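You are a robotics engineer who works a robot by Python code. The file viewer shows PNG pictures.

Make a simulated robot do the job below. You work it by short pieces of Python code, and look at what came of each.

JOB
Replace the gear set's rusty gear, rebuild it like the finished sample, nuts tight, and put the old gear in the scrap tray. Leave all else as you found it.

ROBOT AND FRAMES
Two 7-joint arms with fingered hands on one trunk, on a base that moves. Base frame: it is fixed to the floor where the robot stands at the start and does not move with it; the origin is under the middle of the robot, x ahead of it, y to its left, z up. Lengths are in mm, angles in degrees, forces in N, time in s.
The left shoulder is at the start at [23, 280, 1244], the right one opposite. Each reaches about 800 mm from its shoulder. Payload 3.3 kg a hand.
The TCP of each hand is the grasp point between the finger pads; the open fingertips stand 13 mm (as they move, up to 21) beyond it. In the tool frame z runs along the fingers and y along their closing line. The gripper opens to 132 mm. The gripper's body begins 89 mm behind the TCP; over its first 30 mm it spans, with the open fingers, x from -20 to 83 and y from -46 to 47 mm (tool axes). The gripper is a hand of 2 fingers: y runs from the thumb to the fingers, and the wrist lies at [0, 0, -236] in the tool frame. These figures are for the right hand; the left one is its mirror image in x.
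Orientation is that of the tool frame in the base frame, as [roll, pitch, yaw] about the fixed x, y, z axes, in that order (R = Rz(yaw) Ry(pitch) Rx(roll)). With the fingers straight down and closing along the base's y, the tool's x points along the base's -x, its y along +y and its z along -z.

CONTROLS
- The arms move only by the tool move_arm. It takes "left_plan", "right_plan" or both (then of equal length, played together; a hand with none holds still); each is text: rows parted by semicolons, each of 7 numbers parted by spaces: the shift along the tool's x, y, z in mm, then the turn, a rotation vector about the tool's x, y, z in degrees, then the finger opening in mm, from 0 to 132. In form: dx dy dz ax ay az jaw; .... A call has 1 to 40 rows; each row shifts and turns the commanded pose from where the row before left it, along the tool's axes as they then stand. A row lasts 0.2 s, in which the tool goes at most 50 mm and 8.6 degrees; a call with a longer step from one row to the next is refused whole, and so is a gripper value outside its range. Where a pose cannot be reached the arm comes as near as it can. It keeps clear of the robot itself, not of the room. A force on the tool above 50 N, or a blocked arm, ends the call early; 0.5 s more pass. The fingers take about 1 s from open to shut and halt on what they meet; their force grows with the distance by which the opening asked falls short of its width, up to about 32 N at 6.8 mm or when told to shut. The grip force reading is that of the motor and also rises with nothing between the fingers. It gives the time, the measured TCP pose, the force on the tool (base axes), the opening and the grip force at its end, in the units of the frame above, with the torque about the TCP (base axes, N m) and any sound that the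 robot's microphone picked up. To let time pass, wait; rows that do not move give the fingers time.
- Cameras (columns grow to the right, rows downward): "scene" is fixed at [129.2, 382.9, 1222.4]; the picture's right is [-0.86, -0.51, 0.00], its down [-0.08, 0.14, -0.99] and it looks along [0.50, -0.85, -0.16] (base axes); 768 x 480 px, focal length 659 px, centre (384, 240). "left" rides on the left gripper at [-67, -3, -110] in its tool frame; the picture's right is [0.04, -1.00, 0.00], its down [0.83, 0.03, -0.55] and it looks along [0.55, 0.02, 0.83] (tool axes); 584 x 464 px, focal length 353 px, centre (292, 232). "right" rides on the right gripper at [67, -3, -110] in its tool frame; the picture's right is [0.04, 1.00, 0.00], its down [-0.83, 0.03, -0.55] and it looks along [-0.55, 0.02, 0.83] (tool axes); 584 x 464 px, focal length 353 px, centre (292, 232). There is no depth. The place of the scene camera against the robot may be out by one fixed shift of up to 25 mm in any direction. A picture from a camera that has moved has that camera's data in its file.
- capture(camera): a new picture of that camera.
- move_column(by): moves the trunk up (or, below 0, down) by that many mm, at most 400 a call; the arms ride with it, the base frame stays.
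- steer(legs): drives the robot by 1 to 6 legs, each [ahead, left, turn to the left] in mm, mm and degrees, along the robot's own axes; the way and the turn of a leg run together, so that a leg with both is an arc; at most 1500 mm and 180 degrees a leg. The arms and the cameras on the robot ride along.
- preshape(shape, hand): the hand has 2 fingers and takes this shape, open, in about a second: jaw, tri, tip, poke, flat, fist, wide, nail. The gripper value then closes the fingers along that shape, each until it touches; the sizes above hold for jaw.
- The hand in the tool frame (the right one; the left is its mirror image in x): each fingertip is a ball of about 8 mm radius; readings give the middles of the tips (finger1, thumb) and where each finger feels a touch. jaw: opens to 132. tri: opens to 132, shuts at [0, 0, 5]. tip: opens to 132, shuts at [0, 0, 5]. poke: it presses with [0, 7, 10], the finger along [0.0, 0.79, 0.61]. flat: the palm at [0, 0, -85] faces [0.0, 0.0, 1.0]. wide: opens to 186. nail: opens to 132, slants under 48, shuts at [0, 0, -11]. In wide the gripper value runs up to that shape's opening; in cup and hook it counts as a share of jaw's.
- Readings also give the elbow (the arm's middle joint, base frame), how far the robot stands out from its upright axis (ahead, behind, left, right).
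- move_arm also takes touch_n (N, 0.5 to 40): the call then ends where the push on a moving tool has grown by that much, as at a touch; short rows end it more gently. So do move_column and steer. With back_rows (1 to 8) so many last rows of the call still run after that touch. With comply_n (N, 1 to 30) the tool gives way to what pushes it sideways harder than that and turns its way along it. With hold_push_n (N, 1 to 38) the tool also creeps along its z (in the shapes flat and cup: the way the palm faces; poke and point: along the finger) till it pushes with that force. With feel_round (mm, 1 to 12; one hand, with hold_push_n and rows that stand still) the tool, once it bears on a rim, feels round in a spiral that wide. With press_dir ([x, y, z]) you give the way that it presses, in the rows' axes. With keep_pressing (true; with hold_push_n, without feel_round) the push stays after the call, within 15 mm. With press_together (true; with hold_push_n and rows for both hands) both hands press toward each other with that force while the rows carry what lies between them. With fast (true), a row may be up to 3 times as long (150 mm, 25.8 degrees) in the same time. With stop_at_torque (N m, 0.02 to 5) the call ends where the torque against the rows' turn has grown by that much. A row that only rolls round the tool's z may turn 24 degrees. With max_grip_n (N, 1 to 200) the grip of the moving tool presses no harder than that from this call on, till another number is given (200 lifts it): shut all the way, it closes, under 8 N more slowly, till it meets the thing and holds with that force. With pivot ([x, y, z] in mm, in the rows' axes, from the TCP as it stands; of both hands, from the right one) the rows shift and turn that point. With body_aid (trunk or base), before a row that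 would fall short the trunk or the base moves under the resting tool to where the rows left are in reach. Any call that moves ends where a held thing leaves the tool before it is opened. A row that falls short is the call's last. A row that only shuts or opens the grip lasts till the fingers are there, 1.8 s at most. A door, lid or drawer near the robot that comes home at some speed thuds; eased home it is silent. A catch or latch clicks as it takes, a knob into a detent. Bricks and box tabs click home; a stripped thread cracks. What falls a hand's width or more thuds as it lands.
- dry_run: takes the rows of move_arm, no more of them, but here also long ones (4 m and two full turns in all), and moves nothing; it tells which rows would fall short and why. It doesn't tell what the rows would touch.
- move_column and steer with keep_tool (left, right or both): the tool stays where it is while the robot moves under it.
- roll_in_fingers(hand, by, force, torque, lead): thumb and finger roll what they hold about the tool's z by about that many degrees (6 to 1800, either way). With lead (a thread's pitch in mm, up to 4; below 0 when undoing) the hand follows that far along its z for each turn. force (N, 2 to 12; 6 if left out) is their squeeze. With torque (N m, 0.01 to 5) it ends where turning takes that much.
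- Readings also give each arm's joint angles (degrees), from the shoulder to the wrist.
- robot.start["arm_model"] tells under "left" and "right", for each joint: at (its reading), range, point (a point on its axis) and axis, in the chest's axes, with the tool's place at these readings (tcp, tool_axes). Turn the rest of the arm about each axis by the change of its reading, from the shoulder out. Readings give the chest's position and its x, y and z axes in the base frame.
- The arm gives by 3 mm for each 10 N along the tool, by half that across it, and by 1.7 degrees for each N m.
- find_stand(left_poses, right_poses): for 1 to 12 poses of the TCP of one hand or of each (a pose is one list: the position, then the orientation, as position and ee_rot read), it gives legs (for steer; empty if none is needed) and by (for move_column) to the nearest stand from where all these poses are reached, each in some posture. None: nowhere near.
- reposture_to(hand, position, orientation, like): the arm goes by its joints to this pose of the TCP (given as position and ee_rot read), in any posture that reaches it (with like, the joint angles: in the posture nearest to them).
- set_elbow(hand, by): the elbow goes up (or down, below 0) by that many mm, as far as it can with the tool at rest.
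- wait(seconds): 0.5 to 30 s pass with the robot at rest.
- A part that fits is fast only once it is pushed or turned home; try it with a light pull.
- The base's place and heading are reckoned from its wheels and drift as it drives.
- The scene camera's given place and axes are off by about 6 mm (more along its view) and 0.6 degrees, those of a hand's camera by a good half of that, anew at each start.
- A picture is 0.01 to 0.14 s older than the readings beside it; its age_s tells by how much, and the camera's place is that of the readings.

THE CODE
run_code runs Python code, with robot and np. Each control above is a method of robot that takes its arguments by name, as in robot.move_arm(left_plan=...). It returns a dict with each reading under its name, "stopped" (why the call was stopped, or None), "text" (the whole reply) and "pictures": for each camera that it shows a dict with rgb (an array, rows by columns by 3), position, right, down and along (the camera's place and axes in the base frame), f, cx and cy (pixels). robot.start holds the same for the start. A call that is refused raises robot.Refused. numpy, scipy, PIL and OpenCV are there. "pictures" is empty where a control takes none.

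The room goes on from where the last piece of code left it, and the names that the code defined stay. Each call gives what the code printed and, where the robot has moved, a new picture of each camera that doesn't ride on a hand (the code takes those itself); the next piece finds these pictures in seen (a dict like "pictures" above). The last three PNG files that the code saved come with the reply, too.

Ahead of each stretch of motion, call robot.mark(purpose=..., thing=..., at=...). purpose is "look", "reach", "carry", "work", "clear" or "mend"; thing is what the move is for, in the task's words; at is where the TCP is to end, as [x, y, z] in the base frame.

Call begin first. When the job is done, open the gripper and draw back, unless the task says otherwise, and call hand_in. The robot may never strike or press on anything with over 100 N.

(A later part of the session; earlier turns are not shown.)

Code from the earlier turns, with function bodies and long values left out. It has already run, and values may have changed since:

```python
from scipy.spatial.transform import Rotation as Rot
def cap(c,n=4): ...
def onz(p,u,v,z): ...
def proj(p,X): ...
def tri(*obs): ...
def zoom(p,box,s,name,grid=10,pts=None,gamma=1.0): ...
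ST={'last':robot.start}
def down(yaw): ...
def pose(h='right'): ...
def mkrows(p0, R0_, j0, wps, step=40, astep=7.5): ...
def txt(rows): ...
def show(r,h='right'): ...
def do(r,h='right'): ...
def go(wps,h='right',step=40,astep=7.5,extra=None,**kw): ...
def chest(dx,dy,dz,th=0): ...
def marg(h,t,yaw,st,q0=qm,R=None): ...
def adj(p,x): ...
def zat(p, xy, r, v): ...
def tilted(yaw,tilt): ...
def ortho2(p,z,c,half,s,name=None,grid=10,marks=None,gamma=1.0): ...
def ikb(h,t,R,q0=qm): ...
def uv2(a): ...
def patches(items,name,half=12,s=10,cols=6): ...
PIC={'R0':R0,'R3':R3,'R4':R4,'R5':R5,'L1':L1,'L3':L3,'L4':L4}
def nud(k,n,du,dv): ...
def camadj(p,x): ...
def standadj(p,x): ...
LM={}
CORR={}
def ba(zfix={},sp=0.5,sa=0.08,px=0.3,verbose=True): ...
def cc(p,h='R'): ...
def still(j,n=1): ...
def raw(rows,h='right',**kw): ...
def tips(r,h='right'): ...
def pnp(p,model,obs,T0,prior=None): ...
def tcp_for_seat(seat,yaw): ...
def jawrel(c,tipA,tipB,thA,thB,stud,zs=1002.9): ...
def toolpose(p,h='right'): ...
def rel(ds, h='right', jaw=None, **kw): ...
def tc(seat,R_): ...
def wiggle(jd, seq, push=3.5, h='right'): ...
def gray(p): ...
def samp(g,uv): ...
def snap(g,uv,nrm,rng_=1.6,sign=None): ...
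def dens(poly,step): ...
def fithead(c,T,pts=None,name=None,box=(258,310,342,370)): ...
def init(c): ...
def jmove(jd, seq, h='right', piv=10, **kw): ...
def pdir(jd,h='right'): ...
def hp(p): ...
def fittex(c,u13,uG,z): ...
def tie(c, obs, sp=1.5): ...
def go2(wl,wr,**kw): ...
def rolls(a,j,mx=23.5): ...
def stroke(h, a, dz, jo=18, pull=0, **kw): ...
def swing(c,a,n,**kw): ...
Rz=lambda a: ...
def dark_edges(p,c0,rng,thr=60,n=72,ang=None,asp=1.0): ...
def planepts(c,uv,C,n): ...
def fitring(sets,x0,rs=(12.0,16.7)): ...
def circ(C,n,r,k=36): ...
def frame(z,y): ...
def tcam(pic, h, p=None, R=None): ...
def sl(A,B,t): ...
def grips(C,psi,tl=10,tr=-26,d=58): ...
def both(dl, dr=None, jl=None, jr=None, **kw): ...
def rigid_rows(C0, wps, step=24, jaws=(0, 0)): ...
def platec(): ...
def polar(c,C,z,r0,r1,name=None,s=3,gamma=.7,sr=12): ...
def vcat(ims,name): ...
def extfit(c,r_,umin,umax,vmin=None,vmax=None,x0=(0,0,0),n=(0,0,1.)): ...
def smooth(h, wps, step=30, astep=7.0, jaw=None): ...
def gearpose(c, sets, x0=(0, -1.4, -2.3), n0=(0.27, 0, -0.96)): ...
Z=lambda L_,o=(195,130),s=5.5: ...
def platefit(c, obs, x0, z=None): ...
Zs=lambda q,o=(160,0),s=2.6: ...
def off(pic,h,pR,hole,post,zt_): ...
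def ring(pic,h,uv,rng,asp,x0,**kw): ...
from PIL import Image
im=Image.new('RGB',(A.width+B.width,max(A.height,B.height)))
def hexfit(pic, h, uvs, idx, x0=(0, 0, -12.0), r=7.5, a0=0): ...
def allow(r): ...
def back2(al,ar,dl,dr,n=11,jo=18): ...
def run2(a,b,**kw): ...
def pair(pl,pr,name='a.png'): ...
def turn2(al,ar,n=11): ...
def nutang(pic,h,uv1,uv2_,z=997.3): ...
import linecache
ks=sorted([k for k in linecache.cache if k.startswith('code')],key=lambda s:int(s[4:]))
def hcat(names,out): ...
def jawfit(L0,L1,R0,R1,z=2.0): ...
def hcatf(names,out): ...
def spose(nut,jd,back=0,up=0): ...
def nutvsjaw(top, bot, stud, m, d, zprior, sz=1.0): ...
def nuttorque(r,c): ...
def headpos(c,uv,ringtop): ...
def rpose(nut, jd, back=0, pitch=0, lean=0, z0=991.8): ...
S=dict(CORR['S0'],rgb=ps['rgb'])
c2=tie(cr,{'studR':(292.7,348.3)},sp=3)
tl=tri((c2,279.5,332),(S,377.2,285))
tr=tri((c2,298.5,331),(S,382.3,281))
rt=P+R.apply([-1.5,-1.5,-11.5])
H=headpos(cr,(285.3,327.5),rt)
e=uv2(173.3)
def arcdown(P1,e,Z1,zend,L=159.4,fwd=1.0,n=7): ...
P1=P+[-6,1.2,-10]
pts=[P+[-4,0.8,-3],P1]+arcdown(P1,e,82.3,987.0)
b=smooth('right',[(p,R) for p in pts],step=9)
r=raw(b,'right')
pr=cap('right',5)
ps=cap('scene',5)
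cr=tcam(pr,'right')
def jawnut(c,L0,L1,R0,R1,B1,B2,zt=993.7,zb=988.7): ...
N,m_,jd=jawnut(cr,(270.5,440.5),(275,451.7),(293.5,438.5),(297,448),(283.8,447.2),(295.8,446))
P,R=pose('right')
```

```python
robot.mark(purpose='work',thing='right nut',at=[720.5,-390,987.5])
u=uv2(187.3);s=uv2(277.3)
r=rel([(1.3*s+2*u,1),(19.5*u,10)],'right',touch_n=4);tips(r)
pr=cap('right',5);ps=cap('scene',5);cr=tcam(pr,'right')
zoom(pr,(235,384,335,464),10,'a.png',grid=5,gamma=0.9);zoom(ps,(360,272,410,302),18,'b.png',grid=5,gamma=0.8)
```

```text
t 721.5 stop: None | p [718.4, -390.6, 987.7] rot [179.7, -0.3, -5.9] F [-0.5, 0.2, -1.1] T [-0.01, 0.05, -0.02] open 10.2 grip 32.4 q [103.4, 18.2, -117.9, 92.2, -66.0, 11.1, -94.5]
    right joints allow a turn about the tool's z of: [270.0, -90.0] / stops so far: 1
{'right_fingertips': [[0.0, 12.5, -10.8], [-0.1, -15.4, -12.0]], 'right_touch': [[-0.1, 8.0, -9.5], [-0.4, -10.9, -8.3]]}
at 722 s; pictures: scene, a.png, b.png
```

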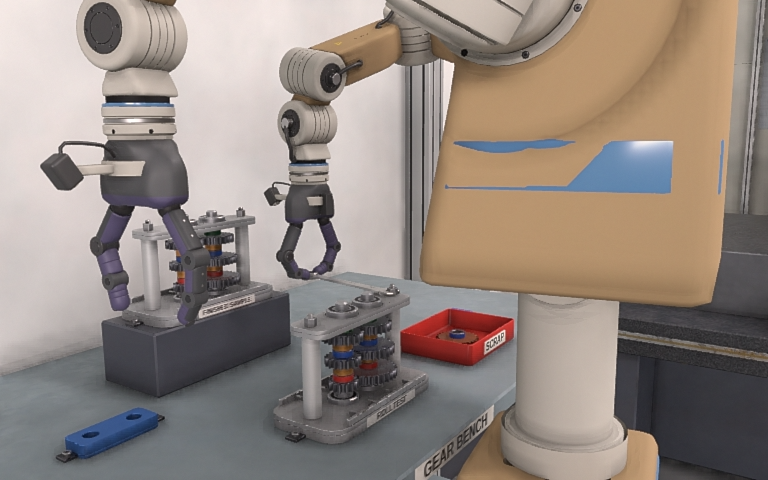

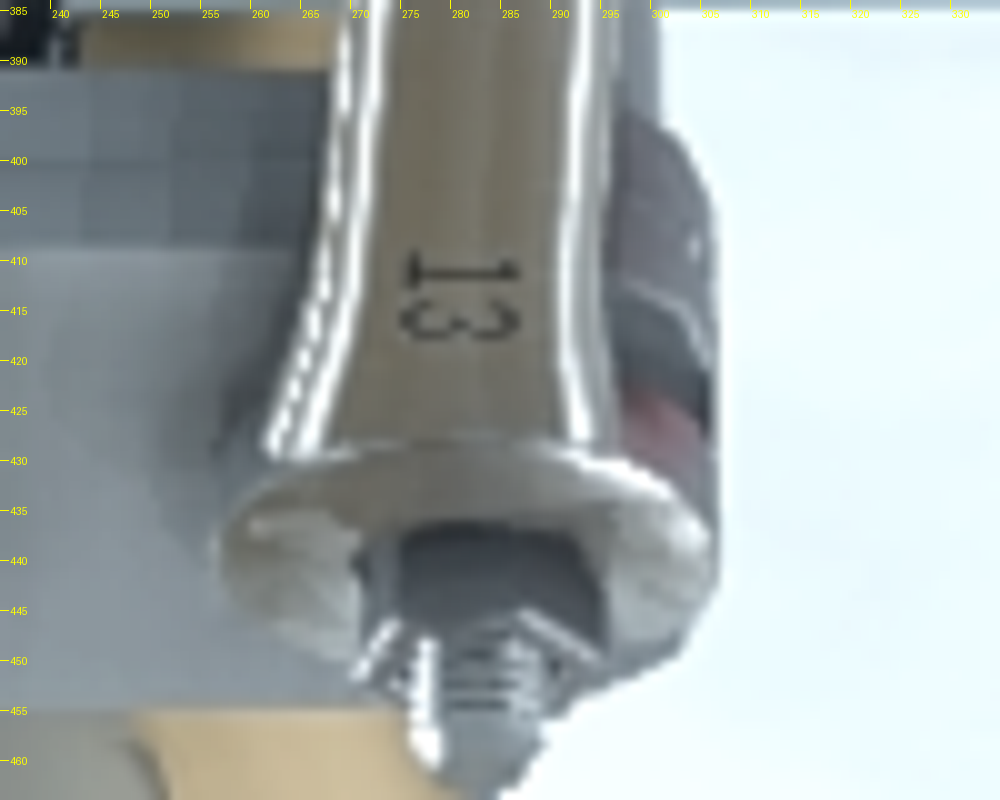

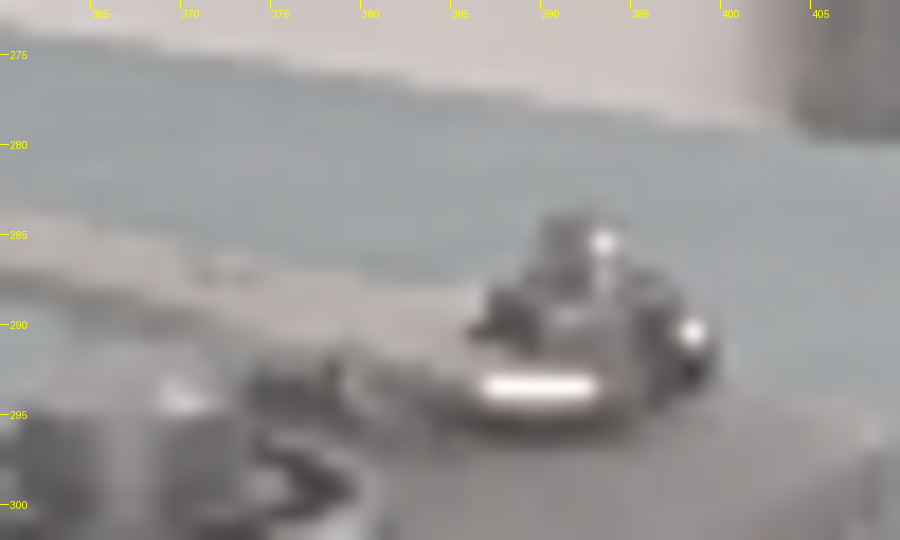

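```python
P,R=pose('right')
a_,b_=onz(cr,274.5,446.2,997.3),onz(cr,287.3,445.2,997.3);Nc=(a_+b_)/2+6.5*uv2(187.3);print(Nc)
Nc=(Nc+LM['studR'])/2
def swing2(c,a,n,first=(0,0,0),dz=0,**kw):
    p,R=pose();c=np.r_[c[:2],0];w=[]
    for k in range(1,n+1):
        dR=Rot.from_euler('z',a*k/n,degrees=True);w.append((dR.apply(p+np.array(first)-c)+c+[0,0,dz*k/n],dR*R,0))
    return go(w,**kw)
r=swing2(Nc,-35,14,first=1.0*uv2(187)+[0,0,-1.2],touch_n=14);tips(r);nuttorque(r,LM['studR'])
pr=cap('right',5);zoom(pr,(235,384,335,464),8,'a.png',grid=5,gamma=0.9);zoom(pr,(200,180,400,464),3,'c.png')
```

```text
[ 564.112 -372.605  997.3  ]
t 725.7 stop: None | p [683.6, -471.4, 985.8] rot [179.9, -0.1, -41.0] F [8.6, 5.3, 0.3] T [-0.09, 0.13, 0.1] open 10.3 grip 32.1 q [104.2, 36.3, -116.9, 109.8, -68.9, 4.1, -61.0]
    right joints allow a turn about the tool's z of: [230.0, -110.0] / stops so far: 1
{'right_fingertips': [[-0.4, 10.6, -11.0], [-0.2, -16.9, -11.5]], 'right_touch': [[-2.2, 5.8, -8.0], [0.3, -12.0, -11.3]]}
torque about stud 1.56 radial 3.1 yaw 139.0
at 726 s; pictures: scene, a.png, c.png
```

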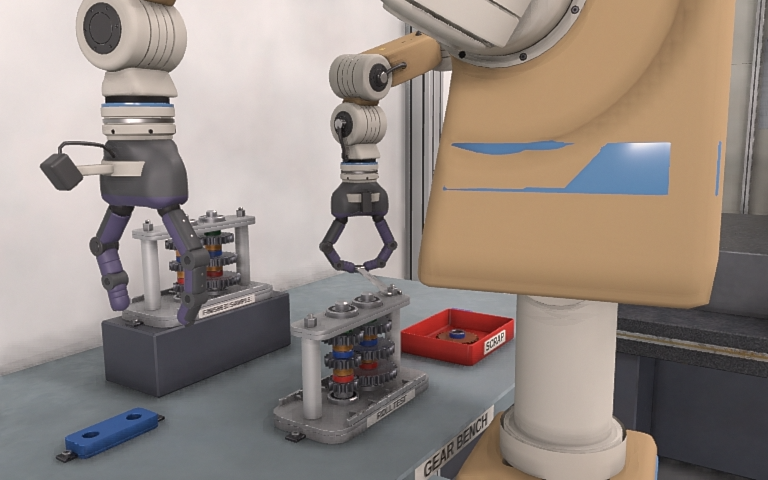

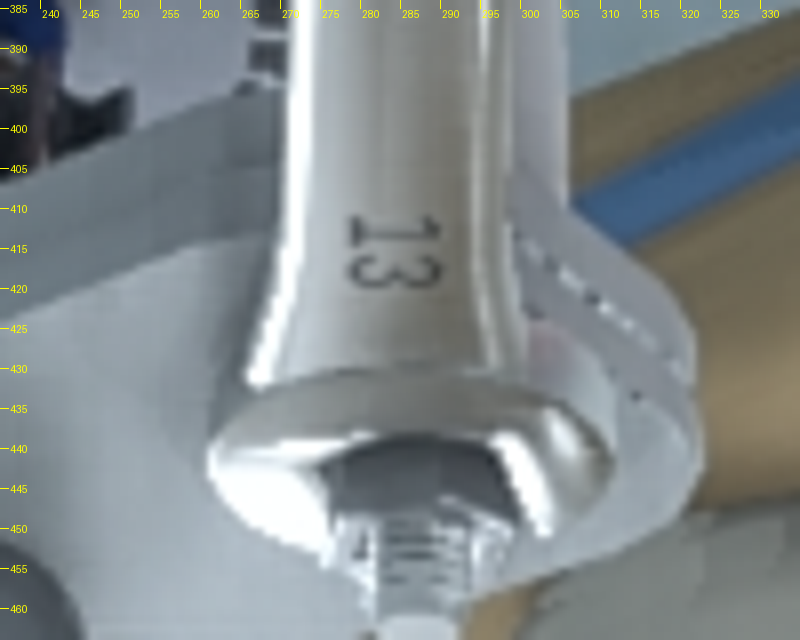

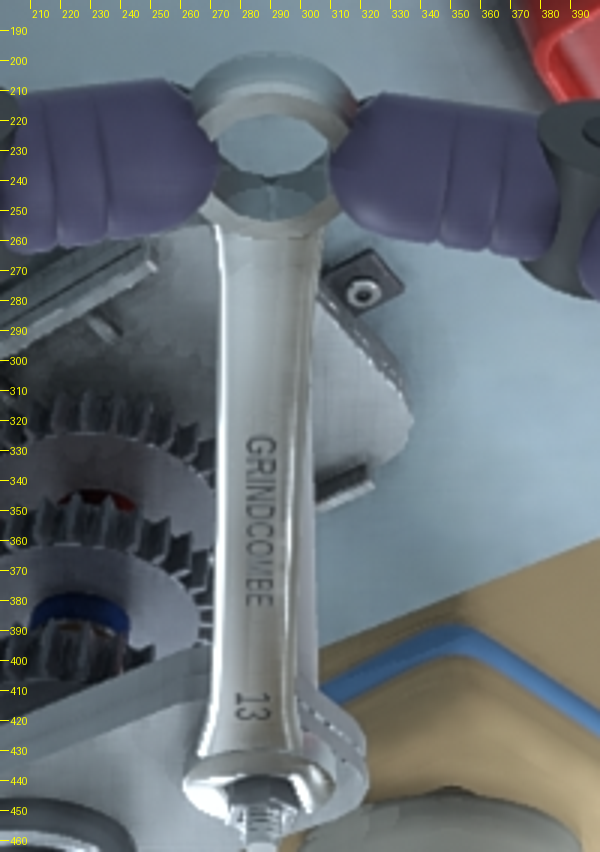

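```python
print(ST['last']['text'][-200:])
pr=cap('right',10);cr=tcam(pr,'right');zoom(pr,(265,430,315,464),20,'a.png',grid=5,gamma=1.0)
ortho2(cr,997.3,(566.5,-372.4),16,22,'b.png',grid=5)
ts=[]
for i in range(3):
    q=robot.wait(seconds=0.5);ts.append(nuttorque(q,LM['studR']))
ps=cap('scene',8);zoom(ps,(375,275,410,303),24,'c.png',grid=5,gamma=0.8)
```

```text
46.8, 6.0]
stands out: [440.0, 307.0, 466.0, 502.0]
chest position: [296.5, -241.7, 1315.3]
chest axes: [[0.994, 0.1088, -0.0104], [-0.1088, 0.9941, -0.0003], [0.0103, 0.0014, 0.9999]]
stops so far: 1
torque about stud 1.49 radial 2.7 yaw 139.0
torque about stud 1.44 radial 3.7 yaw 139.0
torque about stud 1.59 radial 1.9 yaw 139.0
at 727 s; pictures: scene, a.png, b.png, c.png
```

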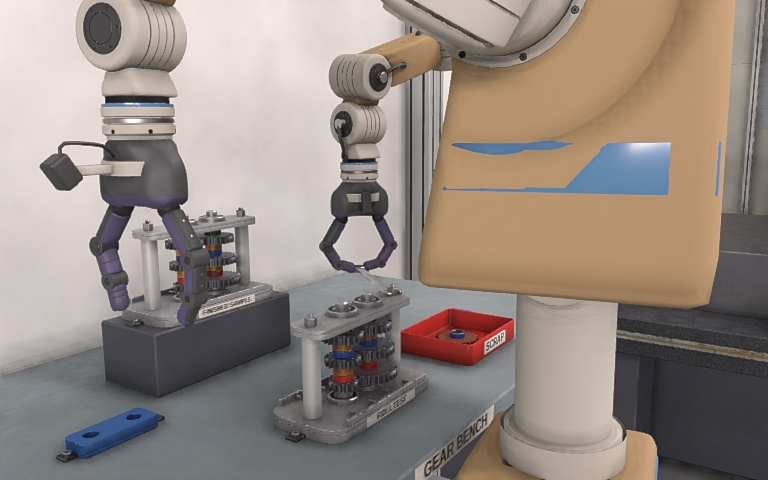

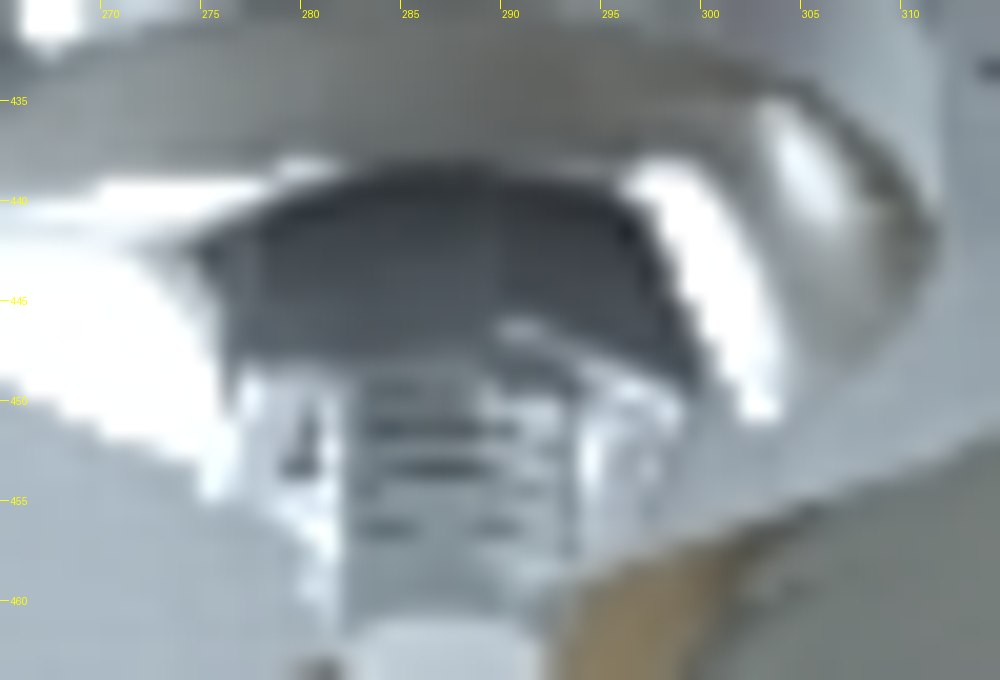

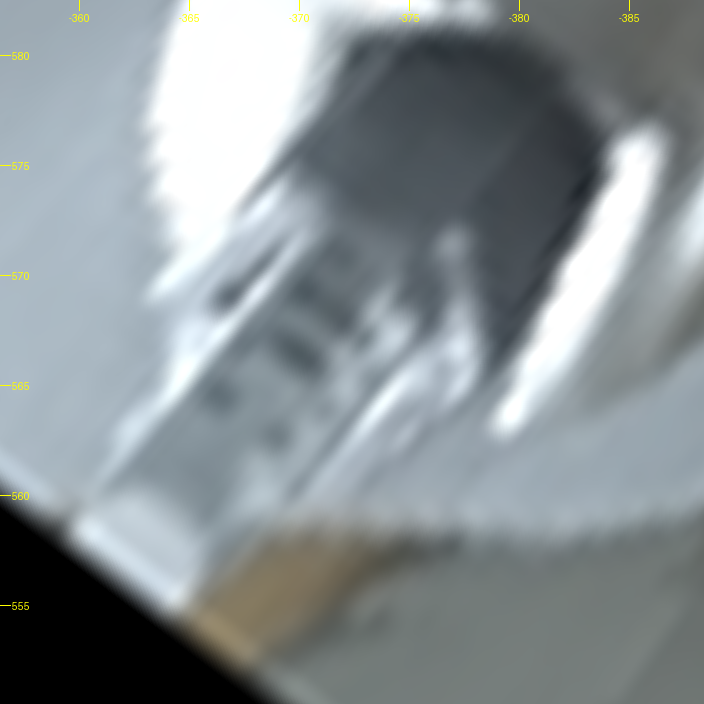

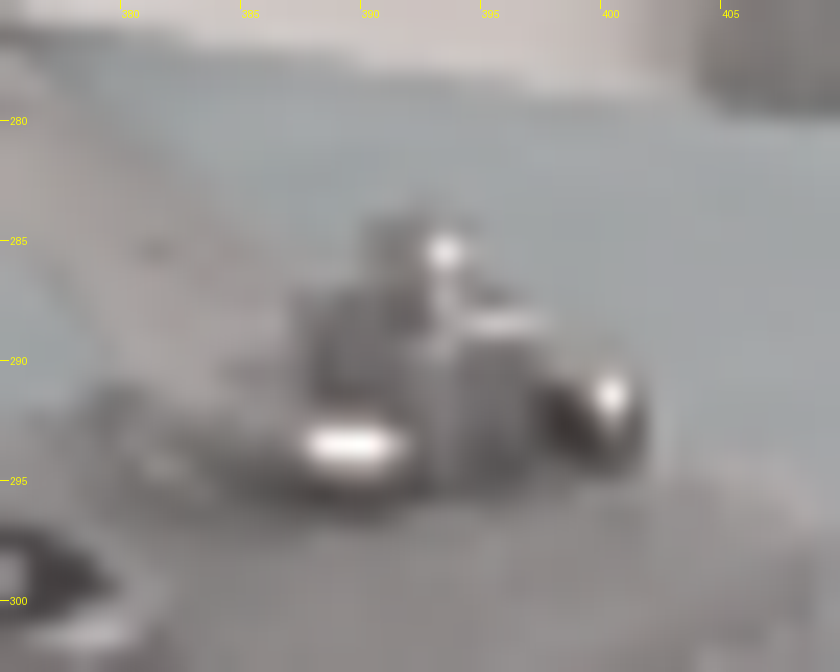

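```python
Nc=np.array([567.3,-372.3,0])
r=swing2(Nc,-3,8,first=0.4*uv2(-41),touch_n=8);tips(r);nuttorque(r,LM['studR'])
for i in range(2):
    q=robot.wait(seconds=0.5);nuttorque(q,LM['studR'])
pr=cap('right',6);zoom(pr,(265,430,315,464),20,'a.png',grid=5,gamma=1.0)
```

```text
t 729.0 stop: None | p [680.3, -475.8, 986.1] rot [179.7, -0.1, -43.6] F [7.0, 6.3, 0.3] T [-0.09, 0.1, 0.1] open 10.3 grip 32.2 q [104.3, 37.4, -116.8, 110.9, -69.3, 3.8, -58.5]
    right joints allow a turn about the tool's z of: [230.0, -120.0] / stops so far: 1
{'right_fingertips': [[-0.4, 10.6, -11.0], [-0.2, -16.9, -11.5]], 'right_touch': [[-2.7, 5.9, -7.6], [0.1, -12.0, -10.5]]}
torque about stud 1.53 radial 0.9 yaw 136.4
torque about stud 1.52 radial 0.4 yaw 136.4
torque about stud 1.51 radial 0.2 yaw 136.4
at 730 s; pictures: scene, a.png
```

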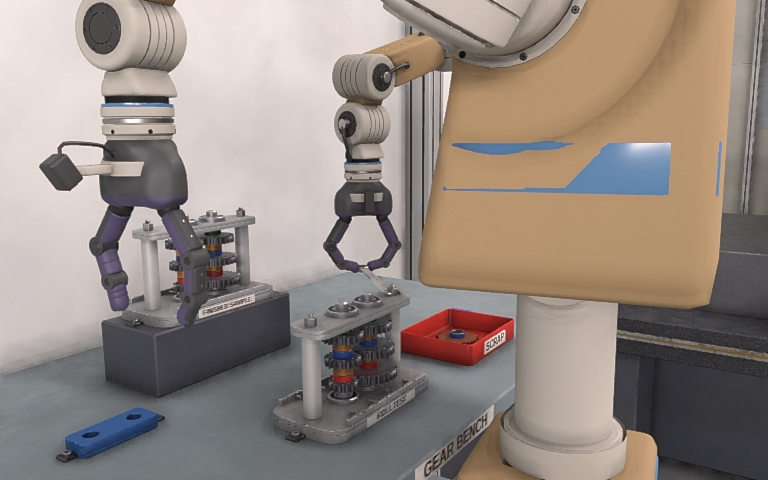

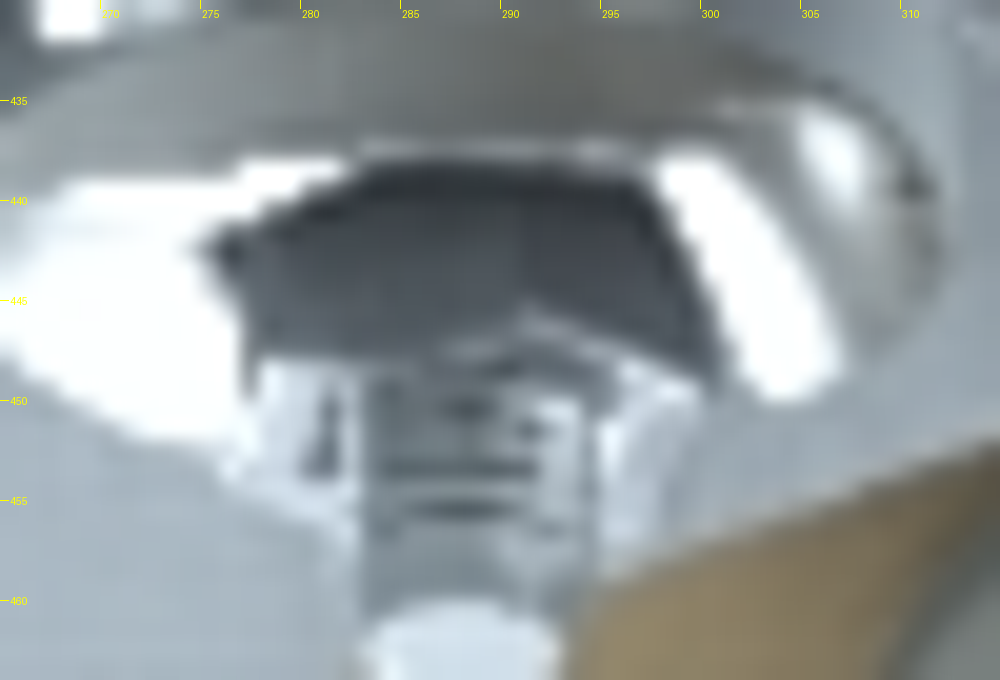

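```python
print(list(PIC.keys())[:40]);print(robot.start['text'][:900])
ims=[robot.start['pictures'][k]['rgb'] for k in robot.start['pictures']];print(list(robot.start['pictures']))
pl=cap('left',3)
names=[k for k in ['L0','R0','L1','R1','L2','R2','L3','R3'] if k in globals()];print(names)
tiles=[Image.fromarray(globals()[k]['rgb']).resize((438,348)) for k in names]+[Image.fromarray(pl['rgb']).resize((438,348))]
im=Image.new('RGB',(438*3,348*3))
for i,t in enumerate(tiles[:9]): im.paste(t,(438*(i%3),348*(i//3)))
im.save('a.png')
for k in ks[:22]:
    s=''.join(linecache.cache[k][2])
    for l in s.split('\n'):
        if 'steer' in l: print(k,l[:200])
```

```text
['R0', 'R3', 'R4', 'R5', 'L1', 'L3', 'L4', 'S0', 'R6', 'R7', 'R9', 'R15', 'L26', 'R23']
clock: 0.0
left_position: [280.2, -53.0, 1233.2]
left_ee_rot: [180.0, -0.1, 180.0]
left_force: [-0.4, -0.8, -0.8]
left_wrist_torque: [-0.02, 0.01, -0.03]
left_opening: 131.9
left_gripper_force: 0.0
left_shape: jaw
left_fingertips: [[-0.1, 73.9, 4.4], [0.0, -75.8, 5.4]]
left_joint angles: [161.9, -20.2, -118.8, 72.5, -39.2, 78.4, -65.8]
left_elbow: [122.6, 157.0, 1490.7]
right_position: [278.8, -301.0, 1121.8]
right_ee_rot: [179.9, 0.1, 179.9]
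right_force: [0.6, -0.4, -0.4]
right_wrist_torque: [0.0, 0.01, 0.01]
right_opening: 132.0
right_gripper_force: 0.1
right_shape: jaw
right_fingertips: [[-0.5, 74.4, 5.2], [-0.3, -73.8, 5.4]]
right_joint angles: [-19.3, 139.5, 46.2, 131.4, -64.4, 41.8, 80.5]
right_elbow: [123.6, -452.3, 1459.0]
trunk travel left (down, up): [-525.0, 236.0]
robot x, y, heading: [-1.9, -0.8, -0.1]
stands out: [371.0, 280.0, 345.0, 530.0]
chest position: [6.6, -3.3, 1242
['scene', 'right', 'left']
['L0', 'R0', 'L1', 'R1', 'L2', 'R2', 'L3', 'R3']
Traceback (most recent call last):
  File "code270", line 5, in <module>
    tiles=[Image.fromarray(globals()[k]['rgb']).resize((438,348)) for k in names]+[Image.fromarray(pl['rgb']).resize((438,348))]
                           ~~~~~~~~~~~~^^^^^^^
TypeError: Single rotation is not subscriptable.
at 730 s; pictures: none, as the robot has not moved
```

```python
src=[robot.start['pictures']['left'],robot.start['pictures']['right'],robot.start['pictures']['scene']]+[PIC[k] for k in ['L1','L3','R3','L4','R4']]+[pl]
im=Image.new('RGB',(438*3,348*3))
for i,t in enumerate(src): im.paste(Image.fromarray(t['rgb']).resize((438,348)),(438*(i%3),348*(i//3)))
im.save('a.png')
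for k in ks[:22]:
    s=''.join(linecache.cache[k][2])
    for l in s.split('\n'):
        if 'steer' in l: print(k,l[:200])
for t in src: print(np.round(t['position']))
```

```text
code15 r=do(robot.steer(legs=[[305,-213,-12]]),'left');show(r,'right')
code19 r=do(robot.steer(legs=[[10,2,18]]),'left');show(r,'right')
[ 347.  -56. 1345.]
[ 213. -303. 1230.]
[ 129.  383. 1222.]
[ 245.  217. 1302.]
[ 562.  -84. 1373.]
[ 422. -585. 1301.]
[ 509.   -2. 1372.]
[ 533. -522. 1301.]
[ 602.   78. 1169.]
at 730 s; pictures: a.png
```

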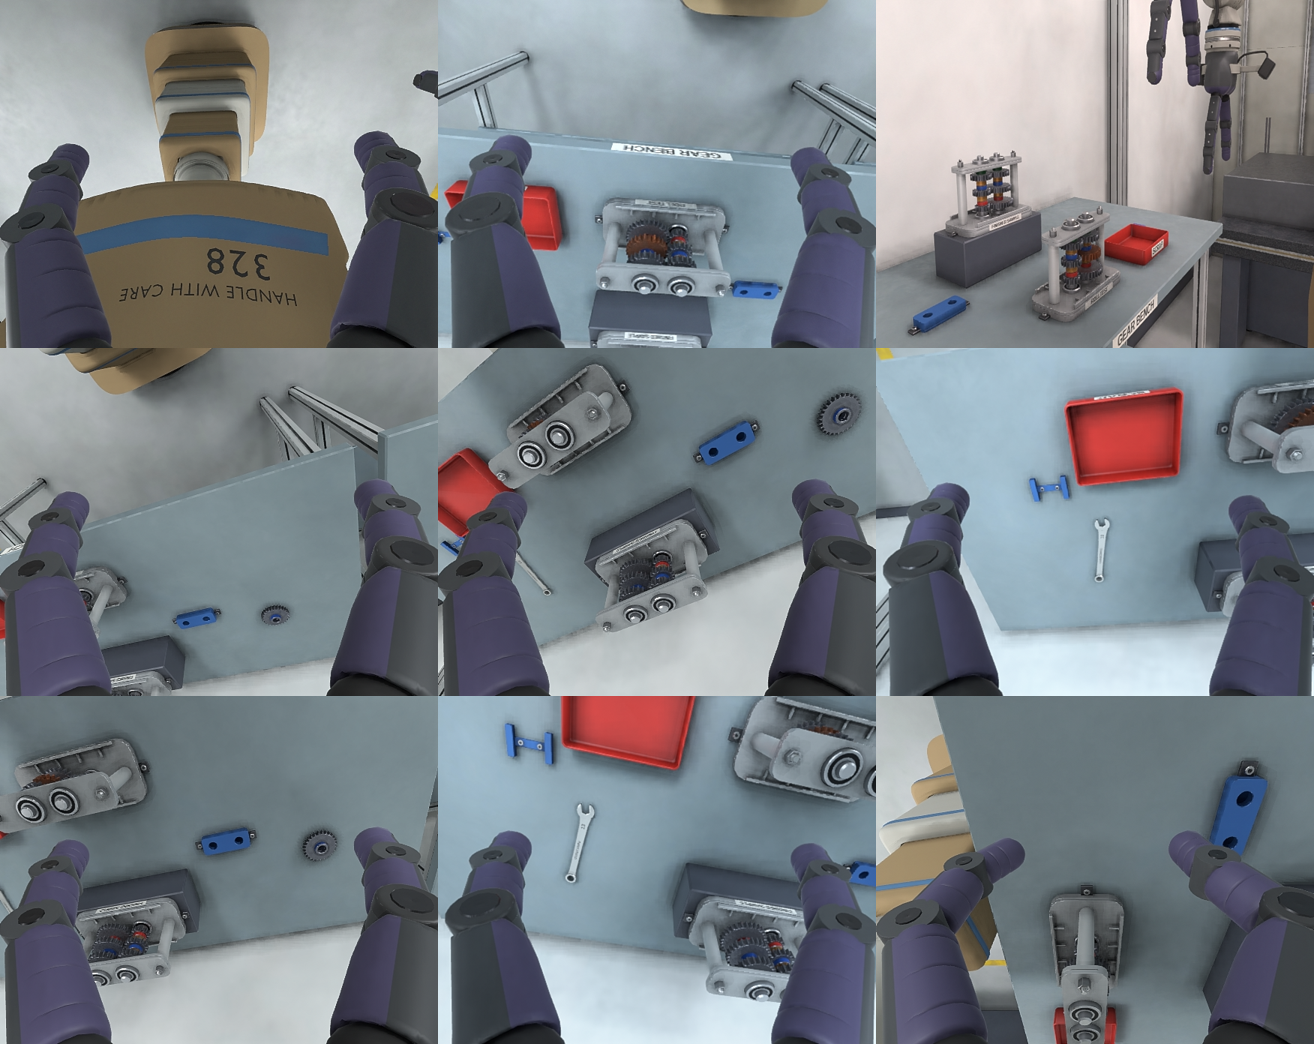

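```python
k=584/438
print('leg',onz(src[1],(796-438)*k,86*k,0),onz(src[3],264*k,52*k,0),onz(src[3],292*k,42*k,0),'right leg',onz(src[1],(527-438)*k,56*k,0))
for z in (150,300): print(z,'base',[onz(src[0],u*k,v*k,z).round() for u,v in ((147,35),(268,30),(266,140),(155,130))])
for z in (450,600,700): print(z,'col',[onz(src[0],u*k,v*k,z).round() for u,v in ((162,150),(240,150),(156,100),(250,100))])
pL=[]
for jd_,bk,pt in ((253,20,28),(253,20,0),(253,0,0),(200,0,0),(139,0,0),(139,18,28)):
    p,Rr=rpose(LM['studL'],jd_,bk,pt);pL.append(list(p)+list(Rr.as_euler('xyz',degrees=True)))
print(robot.find_stand(right_poses=[[float(x) for x in q] for q in pL])['text'])
```

```text
leg [521.665 344.301   0.   ] [508.923 325.738   0.   ] [517.01  452.523   0.   ] right leg [ 440.695 -855.269    0.   ]
150 base [array([235., 239., 150.]), array([ 233., -246.,  150.]), array([-253., -266.,  150.]), array([-177.,  279.,  150.])]
300 base [array([249., 202., 300.]), array([ 247., -222.,  300.]), array([-177., -240.,  300.]), array([-111.,  237.,  300.])]
450 col [array([-129.,  183.,  450.]), array([-141., -116.,  450.]), array([ 65., 172., 450.]), array([  52., -150.,  450.])]
600 col [array([-49., 143., 600.]), array([ -59., -106.,  600.]), array([112., 134., 600.]), array([ 101., -134.,  600.])]
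700 col [array([  4., 116., 700.]), array([ -5., -99., 700.]), array([144., 108., 700.]), array([ 134., -124.,  700.])]
legs: [[0.0, 225.0, 0.0]]
by: 0.0
at 730 s; pictures: scene
```

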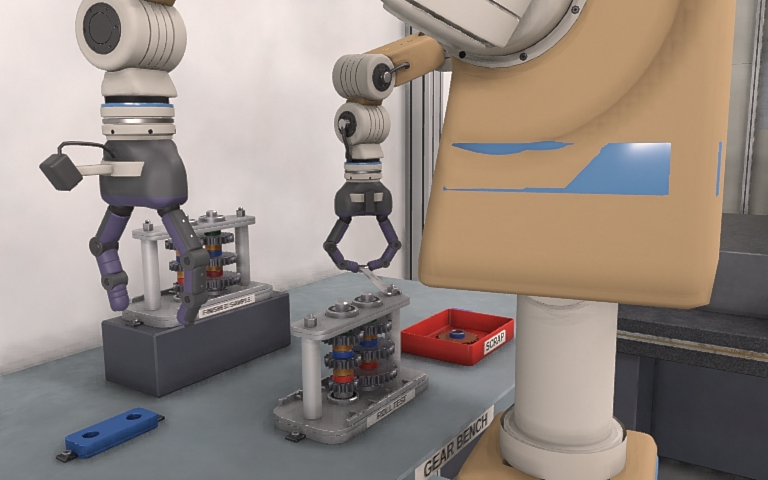

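```python
robot.mark(purpose='clear',thing='right nut',at=[695,-475,1095])
P,R=pose('right');c=np.r_[Nc[:2],0];dR=Rot.from_euler('z',5,degrees=True);P1=dR.apply(P-c)+c;R1=dR*R
u=uv2(155);e=uv2(140.5)
r=go([(P1,R1,0),(P1-7*u,R1,0,4),(P1-17*u,R1,0,5)],astep=2.6,touch_n=25);tips(r)
pr=cap('right',6);zoom(pr,(235,384,335,464),8,'a.png',grid=5,gamma=0.9);ps=cap('scene',5);zoom(ps,(360,272,410,302),18,'b.png',grid=5,gamma=0.8)
```

```text
t 732.5 stop: None | p [701.4, -474.2, 986.6] rot [-180.0, -0.1, -38.9] F [0.2, 0.3, 0.1] T [0.02, -0.01, -0.02] open 10.4 grip 32.5 q [103.9, 35.2, -117.3, 104.3, -68.7, 5.8, -67.4]
    right joints allow a turn about the tool's z of: [240.0, -110.0] / stops so far: 1
{'right_fingertips': [[-0.1, 11.5, -11.4], [-0.6, -16.7, -12.1]], 'right_touch': [[0.0, 7.5, -10.0], [0.5, -11.7, -10.8]]}
at 733 s; pictures: scene, a.png, b.png
```

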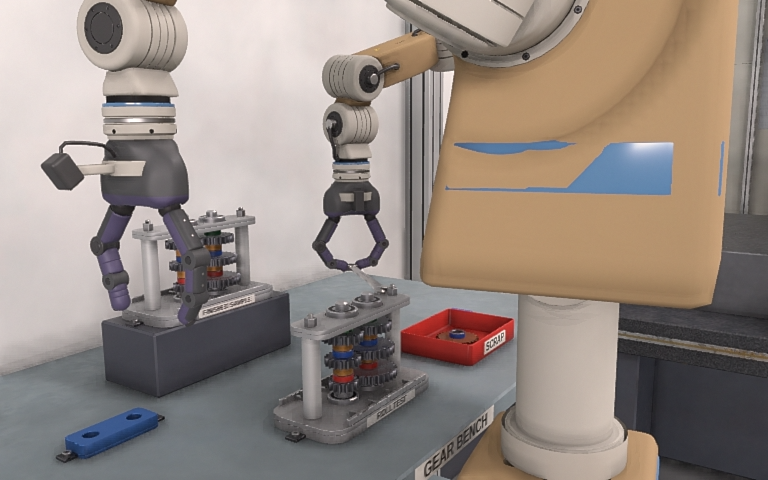

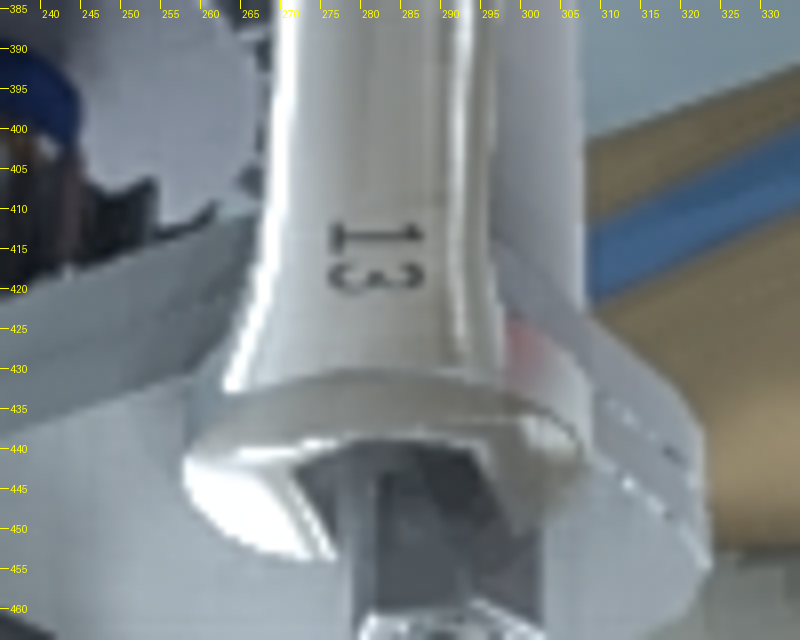

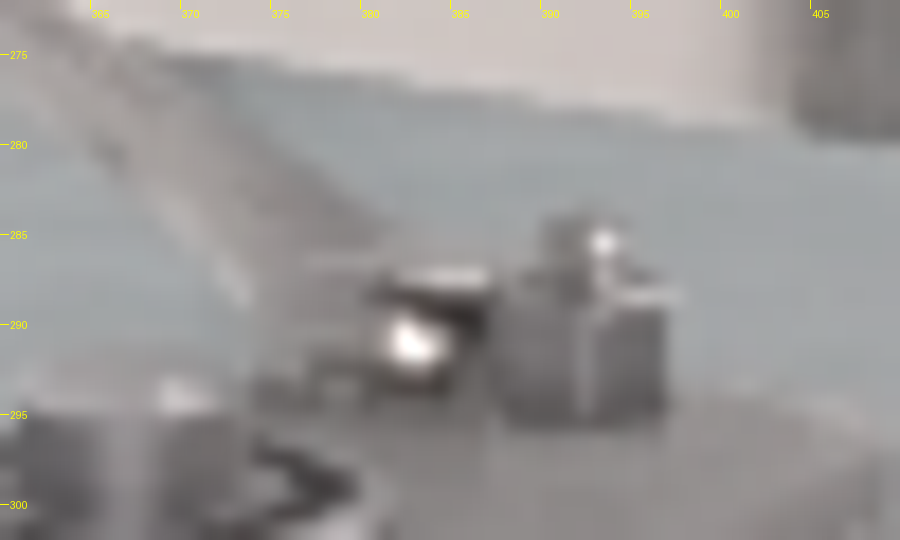

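```python
P,R=pose('right');e=uv2(140.5)
robot.mark(purpose='carry',thing='spanner to the left nut',at=[726,-176,1112])
b=smooth('right',[(P+2*e+[0,0,25],R),(P+8*e+[0,0,52],R),(P+8*e+[3,3,90],down(145)),((735,-430,1108),down(162)),((750,-400,1112),down(174))],step=15,astep=4)
print(len(b),robot.dry_run(right_plan=txt(b))['text'][:200])
r=raw(b,'right');tips(r)
pr=cap('right',3);cr=tcam(pr,'right');Image.fromarray(pr['rgb']).save('a.png')
```

```text
16 every row is in reach
right fingertips at the last pose, as now bent (base frame): [[748.0, -413.0, 1122.0], [751.0, -384.0, 1123.0]]
t 736.8 stop: None | p [751.1, -400.1, 1111.4] rot [179.5, 0.0, -5.8] F [-0.6, 0.8, -0.5] T [0.01, -0.04, 0.02] open 10.4 grip 31.7 q [122.5, 15.5, -123.8, 86.0, -68.5, 32.0, -100.6]
    right joints allow a turn about the tool's z of: [280.0, -80.0] / stops so far: 1
{'right_fingertips': [[-0.1, 11.5, -11.4], [-0.6, -16.7, -12.1]], 'right_touch': [[0.4, 6.9, -10.1], [-0.8, -11.3, -10.6]]}
at 737 s; pictures: scene, a.png
```

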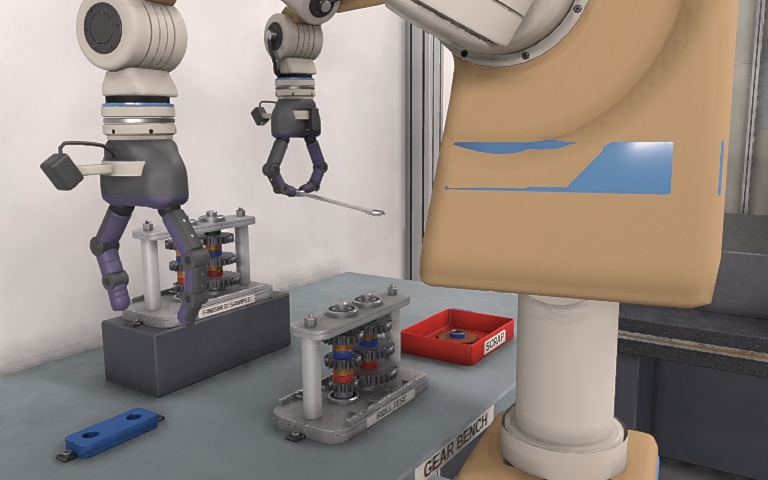

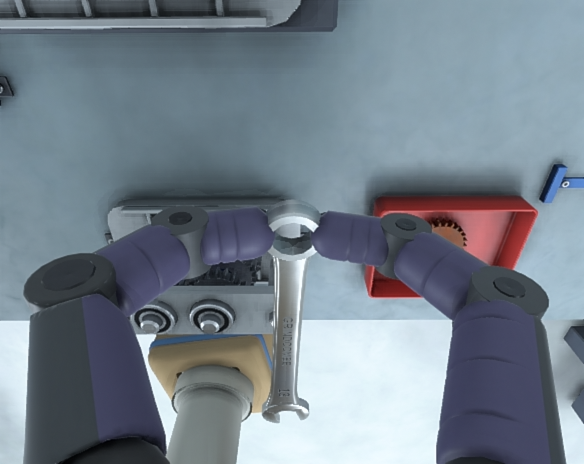

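```python
r=do(robot.steer(legs=[[0,225,0]]));show(r,'left');tips(r);print(r['robot x, y, heading'])
pr=cap('right',5);cr=tcam(pr,'right');Image.fromarray(pr['rgb']).resize((1168,928)).save('a.png');print({k:proj(cr,LM[k]).round(1) for k in ['studL','shL','shR','studR','clL']})
```

```text
t 738.9 stop: None | p [724.4, -178.6, 1113.2] rot [179.6, 0.2, -5.7] F [0.9, 0.3, -0.7] T [-0.05, -0.06, 0.02] open 10.4 grip 31.9 q [122.5, 15.6, -123.8, 85.9, -68.4, 32.3, -100.9]
    stops so far: 1
t 738.9 stop: None | p [572.9, 232.0, 1059.6] rot [-180.0, -0.3, -90.2] F [-0.1, 0.6, -0.4] T [-0.02, -0.02, 0.0] open 69.8 grip 0.0 q [121.5, 28.0, -121.0, 120.9, -62.9, 15.5, -7.4]
    stops so far: 1
{'right_fingertips': [[-0.1, 11.5, -11.4], [-0.6, -16.7, -12.1]], 'right_touch': [[-0.6, 6.3, -9.4], [-1.9, -11.5, -9.5]]}
[263.4, -21.5, 6.3]
{'studL': array([327.2, 292.9]), 'shL': array([398.2, 293.9]), 'shR': array([462.9, 294.4]), 'studR': array([533.4, 293.5]), 'clL': array([291. , 212.7])}
at 739 s; pictures: scene, a.png
```

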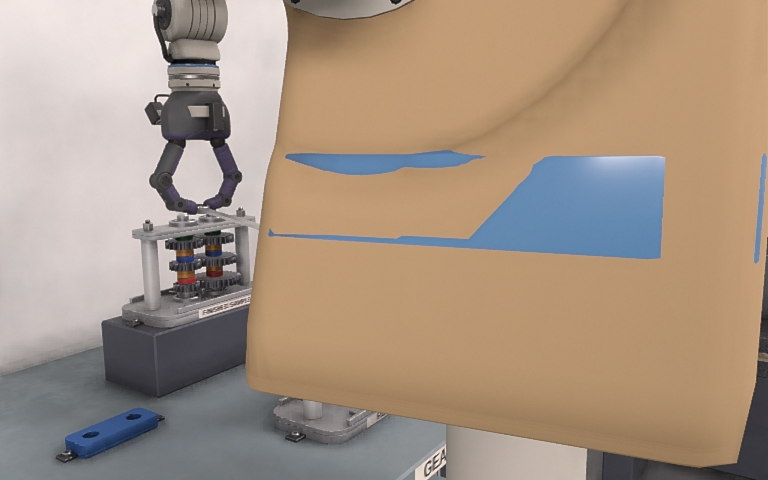

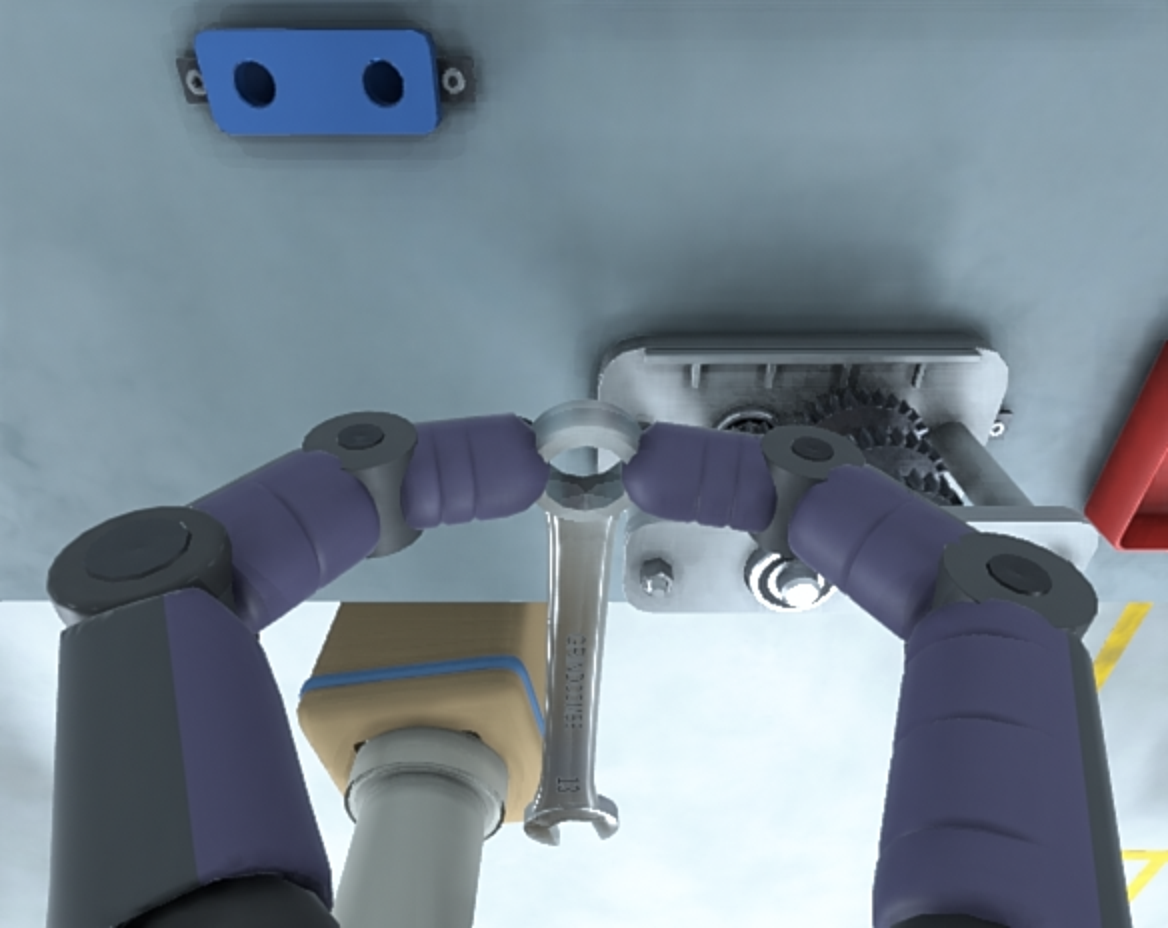

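```python
zoom(pr,(310,270,420,310),10,'a.png',pts=[proj(cr,LM['studL']),proj(cr,LM['shL'])])
patches([(n,pr,*proj(cr,LM[n])) for n in ('bsA','bsB','clR','studL','shL')],'b.png',half=14,s=8)
print({k:proj(cr,LM[k]).round(1) for k in ['bsA','bsB','clR','studL','shL']})
zoom(pr,(255,385,320,430),12,'c.png',grid=5)
```

```text
{'bsA': array([97.9, 39.3]), 'bsB': array([225.3,  39.7]), 'clR': array([496.9, 213. ]), 'studL': array([327.2, 292.9]), 'shL': array([398.2, 293.9])}
at 739 s; pictures: a.png, b.png, c.png
```

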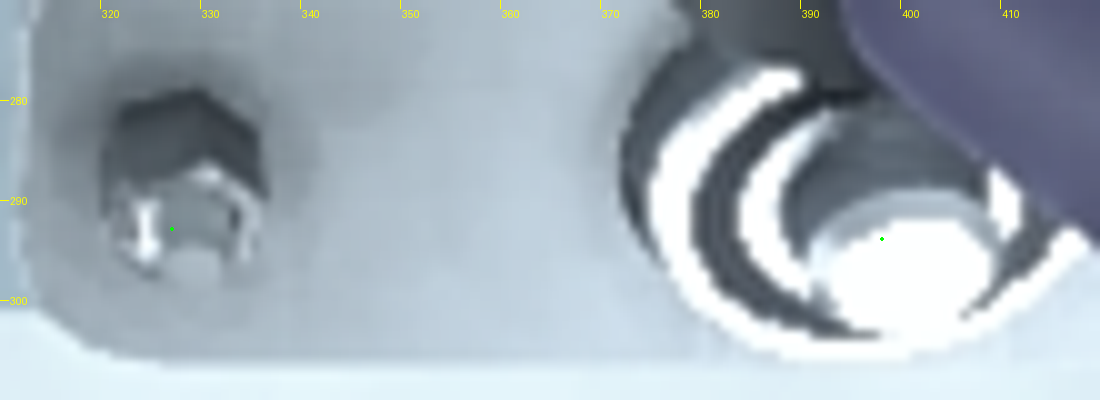

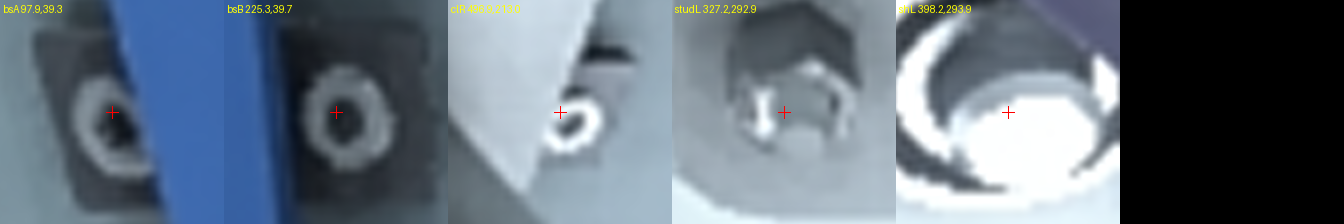

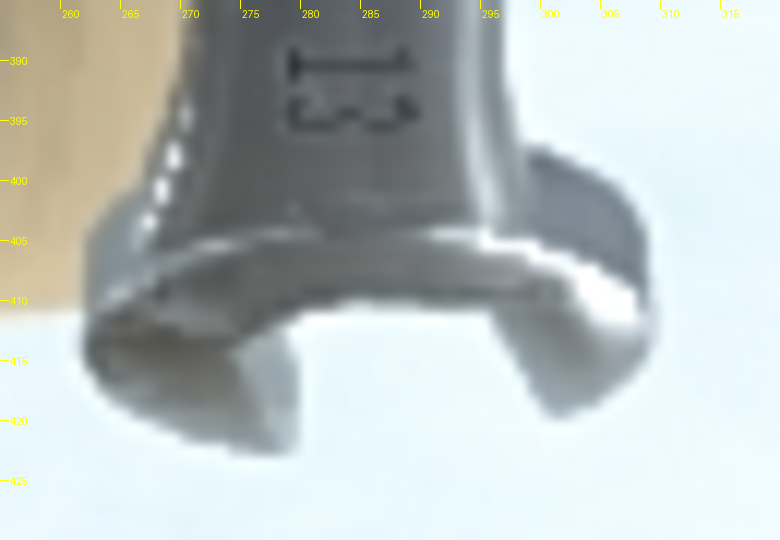

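```python
c2=tie(cr,{'studL':(329,296),'shL':(400.8,297.5),'bsA':(99.5,41),'bsB':(226.7,40.3),'clR':(498.3,214.2)},sp=4)
OFF=cr['position']-c2['position'];OFF[2]=0;SL=LM['studL']+OFF;print('stud L as read now',SL,onz(cr,329,296,1002))
nutang(pr,'right',(321,281.3),(329.7,279),988.7);nutang(pr,'right',(329.7,279),(336,283.5),988.7)
P,R=pose('right');rt=P+R.apply([-1.5,-2,-11.5]);H=headpos(cr,(286,413.5),rt);Hh=R.inv().apply(H-P);print(Hh,np.degrees(np.arcsin((rt-H)[2]/151.5)),np.degrees(np.arctan2(Hh[1]+2,-Hh[0]-1.5)))
jdL=253.0;Rr=down(jdL-15+0.5)
pH=np.r_[SL[:2],988.7+6+22]-22*uv2(jdL)-Rr.apply(Hh);print(pH)
wp=[]
for k,(a_,z) in enumerate(((190,1100),(212,1075),(232,pH[2]+14))):
    Rk=down(a_);wp.append((np.r_[SL[:2],0]-24*uv2(a_+14.5)-Rk.apply(Hh)*[1,1,0]+[0,0,z],Rk))
wp.append((pH,Rr));print([w[0].round() for w in wp])
b=smooth('right',wp,step=17,astep=5)
pe,Re=rpose(SL,253,0);sw=[rpose(SL,j,0)+(0,) for j in np.arange(253,132,-12)]
print(len(b),robot.dry_run(right_plan=txt(b+mkrows(pH,Rr,0,sw,100,20)))['text'])
```

```text
tie [ 1.05  1.56 -2.41] res [ 0.2 -0.3 -0.2 -0.8 -0.7 -0.2  0.1  0.9  0.7  0.6]
stud L as read now [ 577.472 -198.002 1002.04 ] [ 574.72  -198.006 1002.   ]
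edge 8.05 corner dir 46.5
edge 7.95 corner dir 44.8
[-151.456   -0.979   10.053] 7.975777354177904 0.3900761141629014
[ 663.874  -48.338 1026.753]
[array([ 749., -163., 1100.]), array([ 723., -101., 1075.]), array([ 681.,  -57., 1041.]), array([ 664.,  -48., 1027.])]
16 every row is in reach
right fingertips at the last pose, as now bent (base frame): [[638.0, -341.0, 993.0], [663.0, -326.0, 994.0]]
at 739 s; pictures: scene
```

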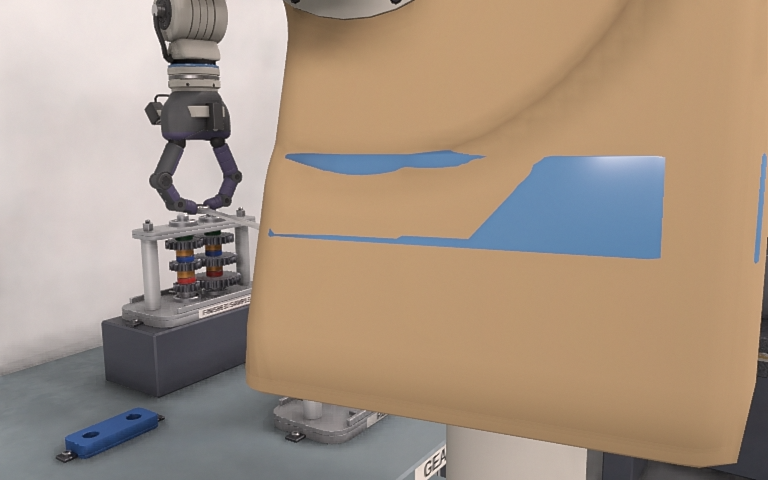

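```python
robot.mark(purpose='carry',thing='spanner to the left nut',at=list(pH.round(1)))
r=raw(b,'right');tips(r)
pr=cap('right',6);cr=tcam(pr,'right');pl=cap('left',5)
zoom(pr,(235,364,335,464),9,'a.png',grid=5,gamma=0.9,pts=[proj(cr,SL),proj(cr,LM['shL']+OFF)]);Image.fromarray(np.hstack([pl['rgb'],pr['rgb']])).save('b.png')
```

```text
t 742.4 stop: None | p [663.0, -48.3, 1025.0] rot [179.8, -0.1, 58.4] F [-0.4, 0.2, -0.3] T [0.03, -0.03, 0.0] open 10.4 grip 31.9 q [115.6, -4.9, -126.9, 88.4, -51.5, 25.6, -138.1]
    right joints allow a turn about the tool's z of: [320.0, -40.0] / stops so far: 1
{'right_fingertips': [[-0.1, 11.5, -11.4], [-0.6, -16.7, -12.1]], 'right_touch': [[-0.7, 7.0, -11.1], [-0.7, -11.8, -10.0]]}
at 742 s; pictures: scene, a.png, b.png
```

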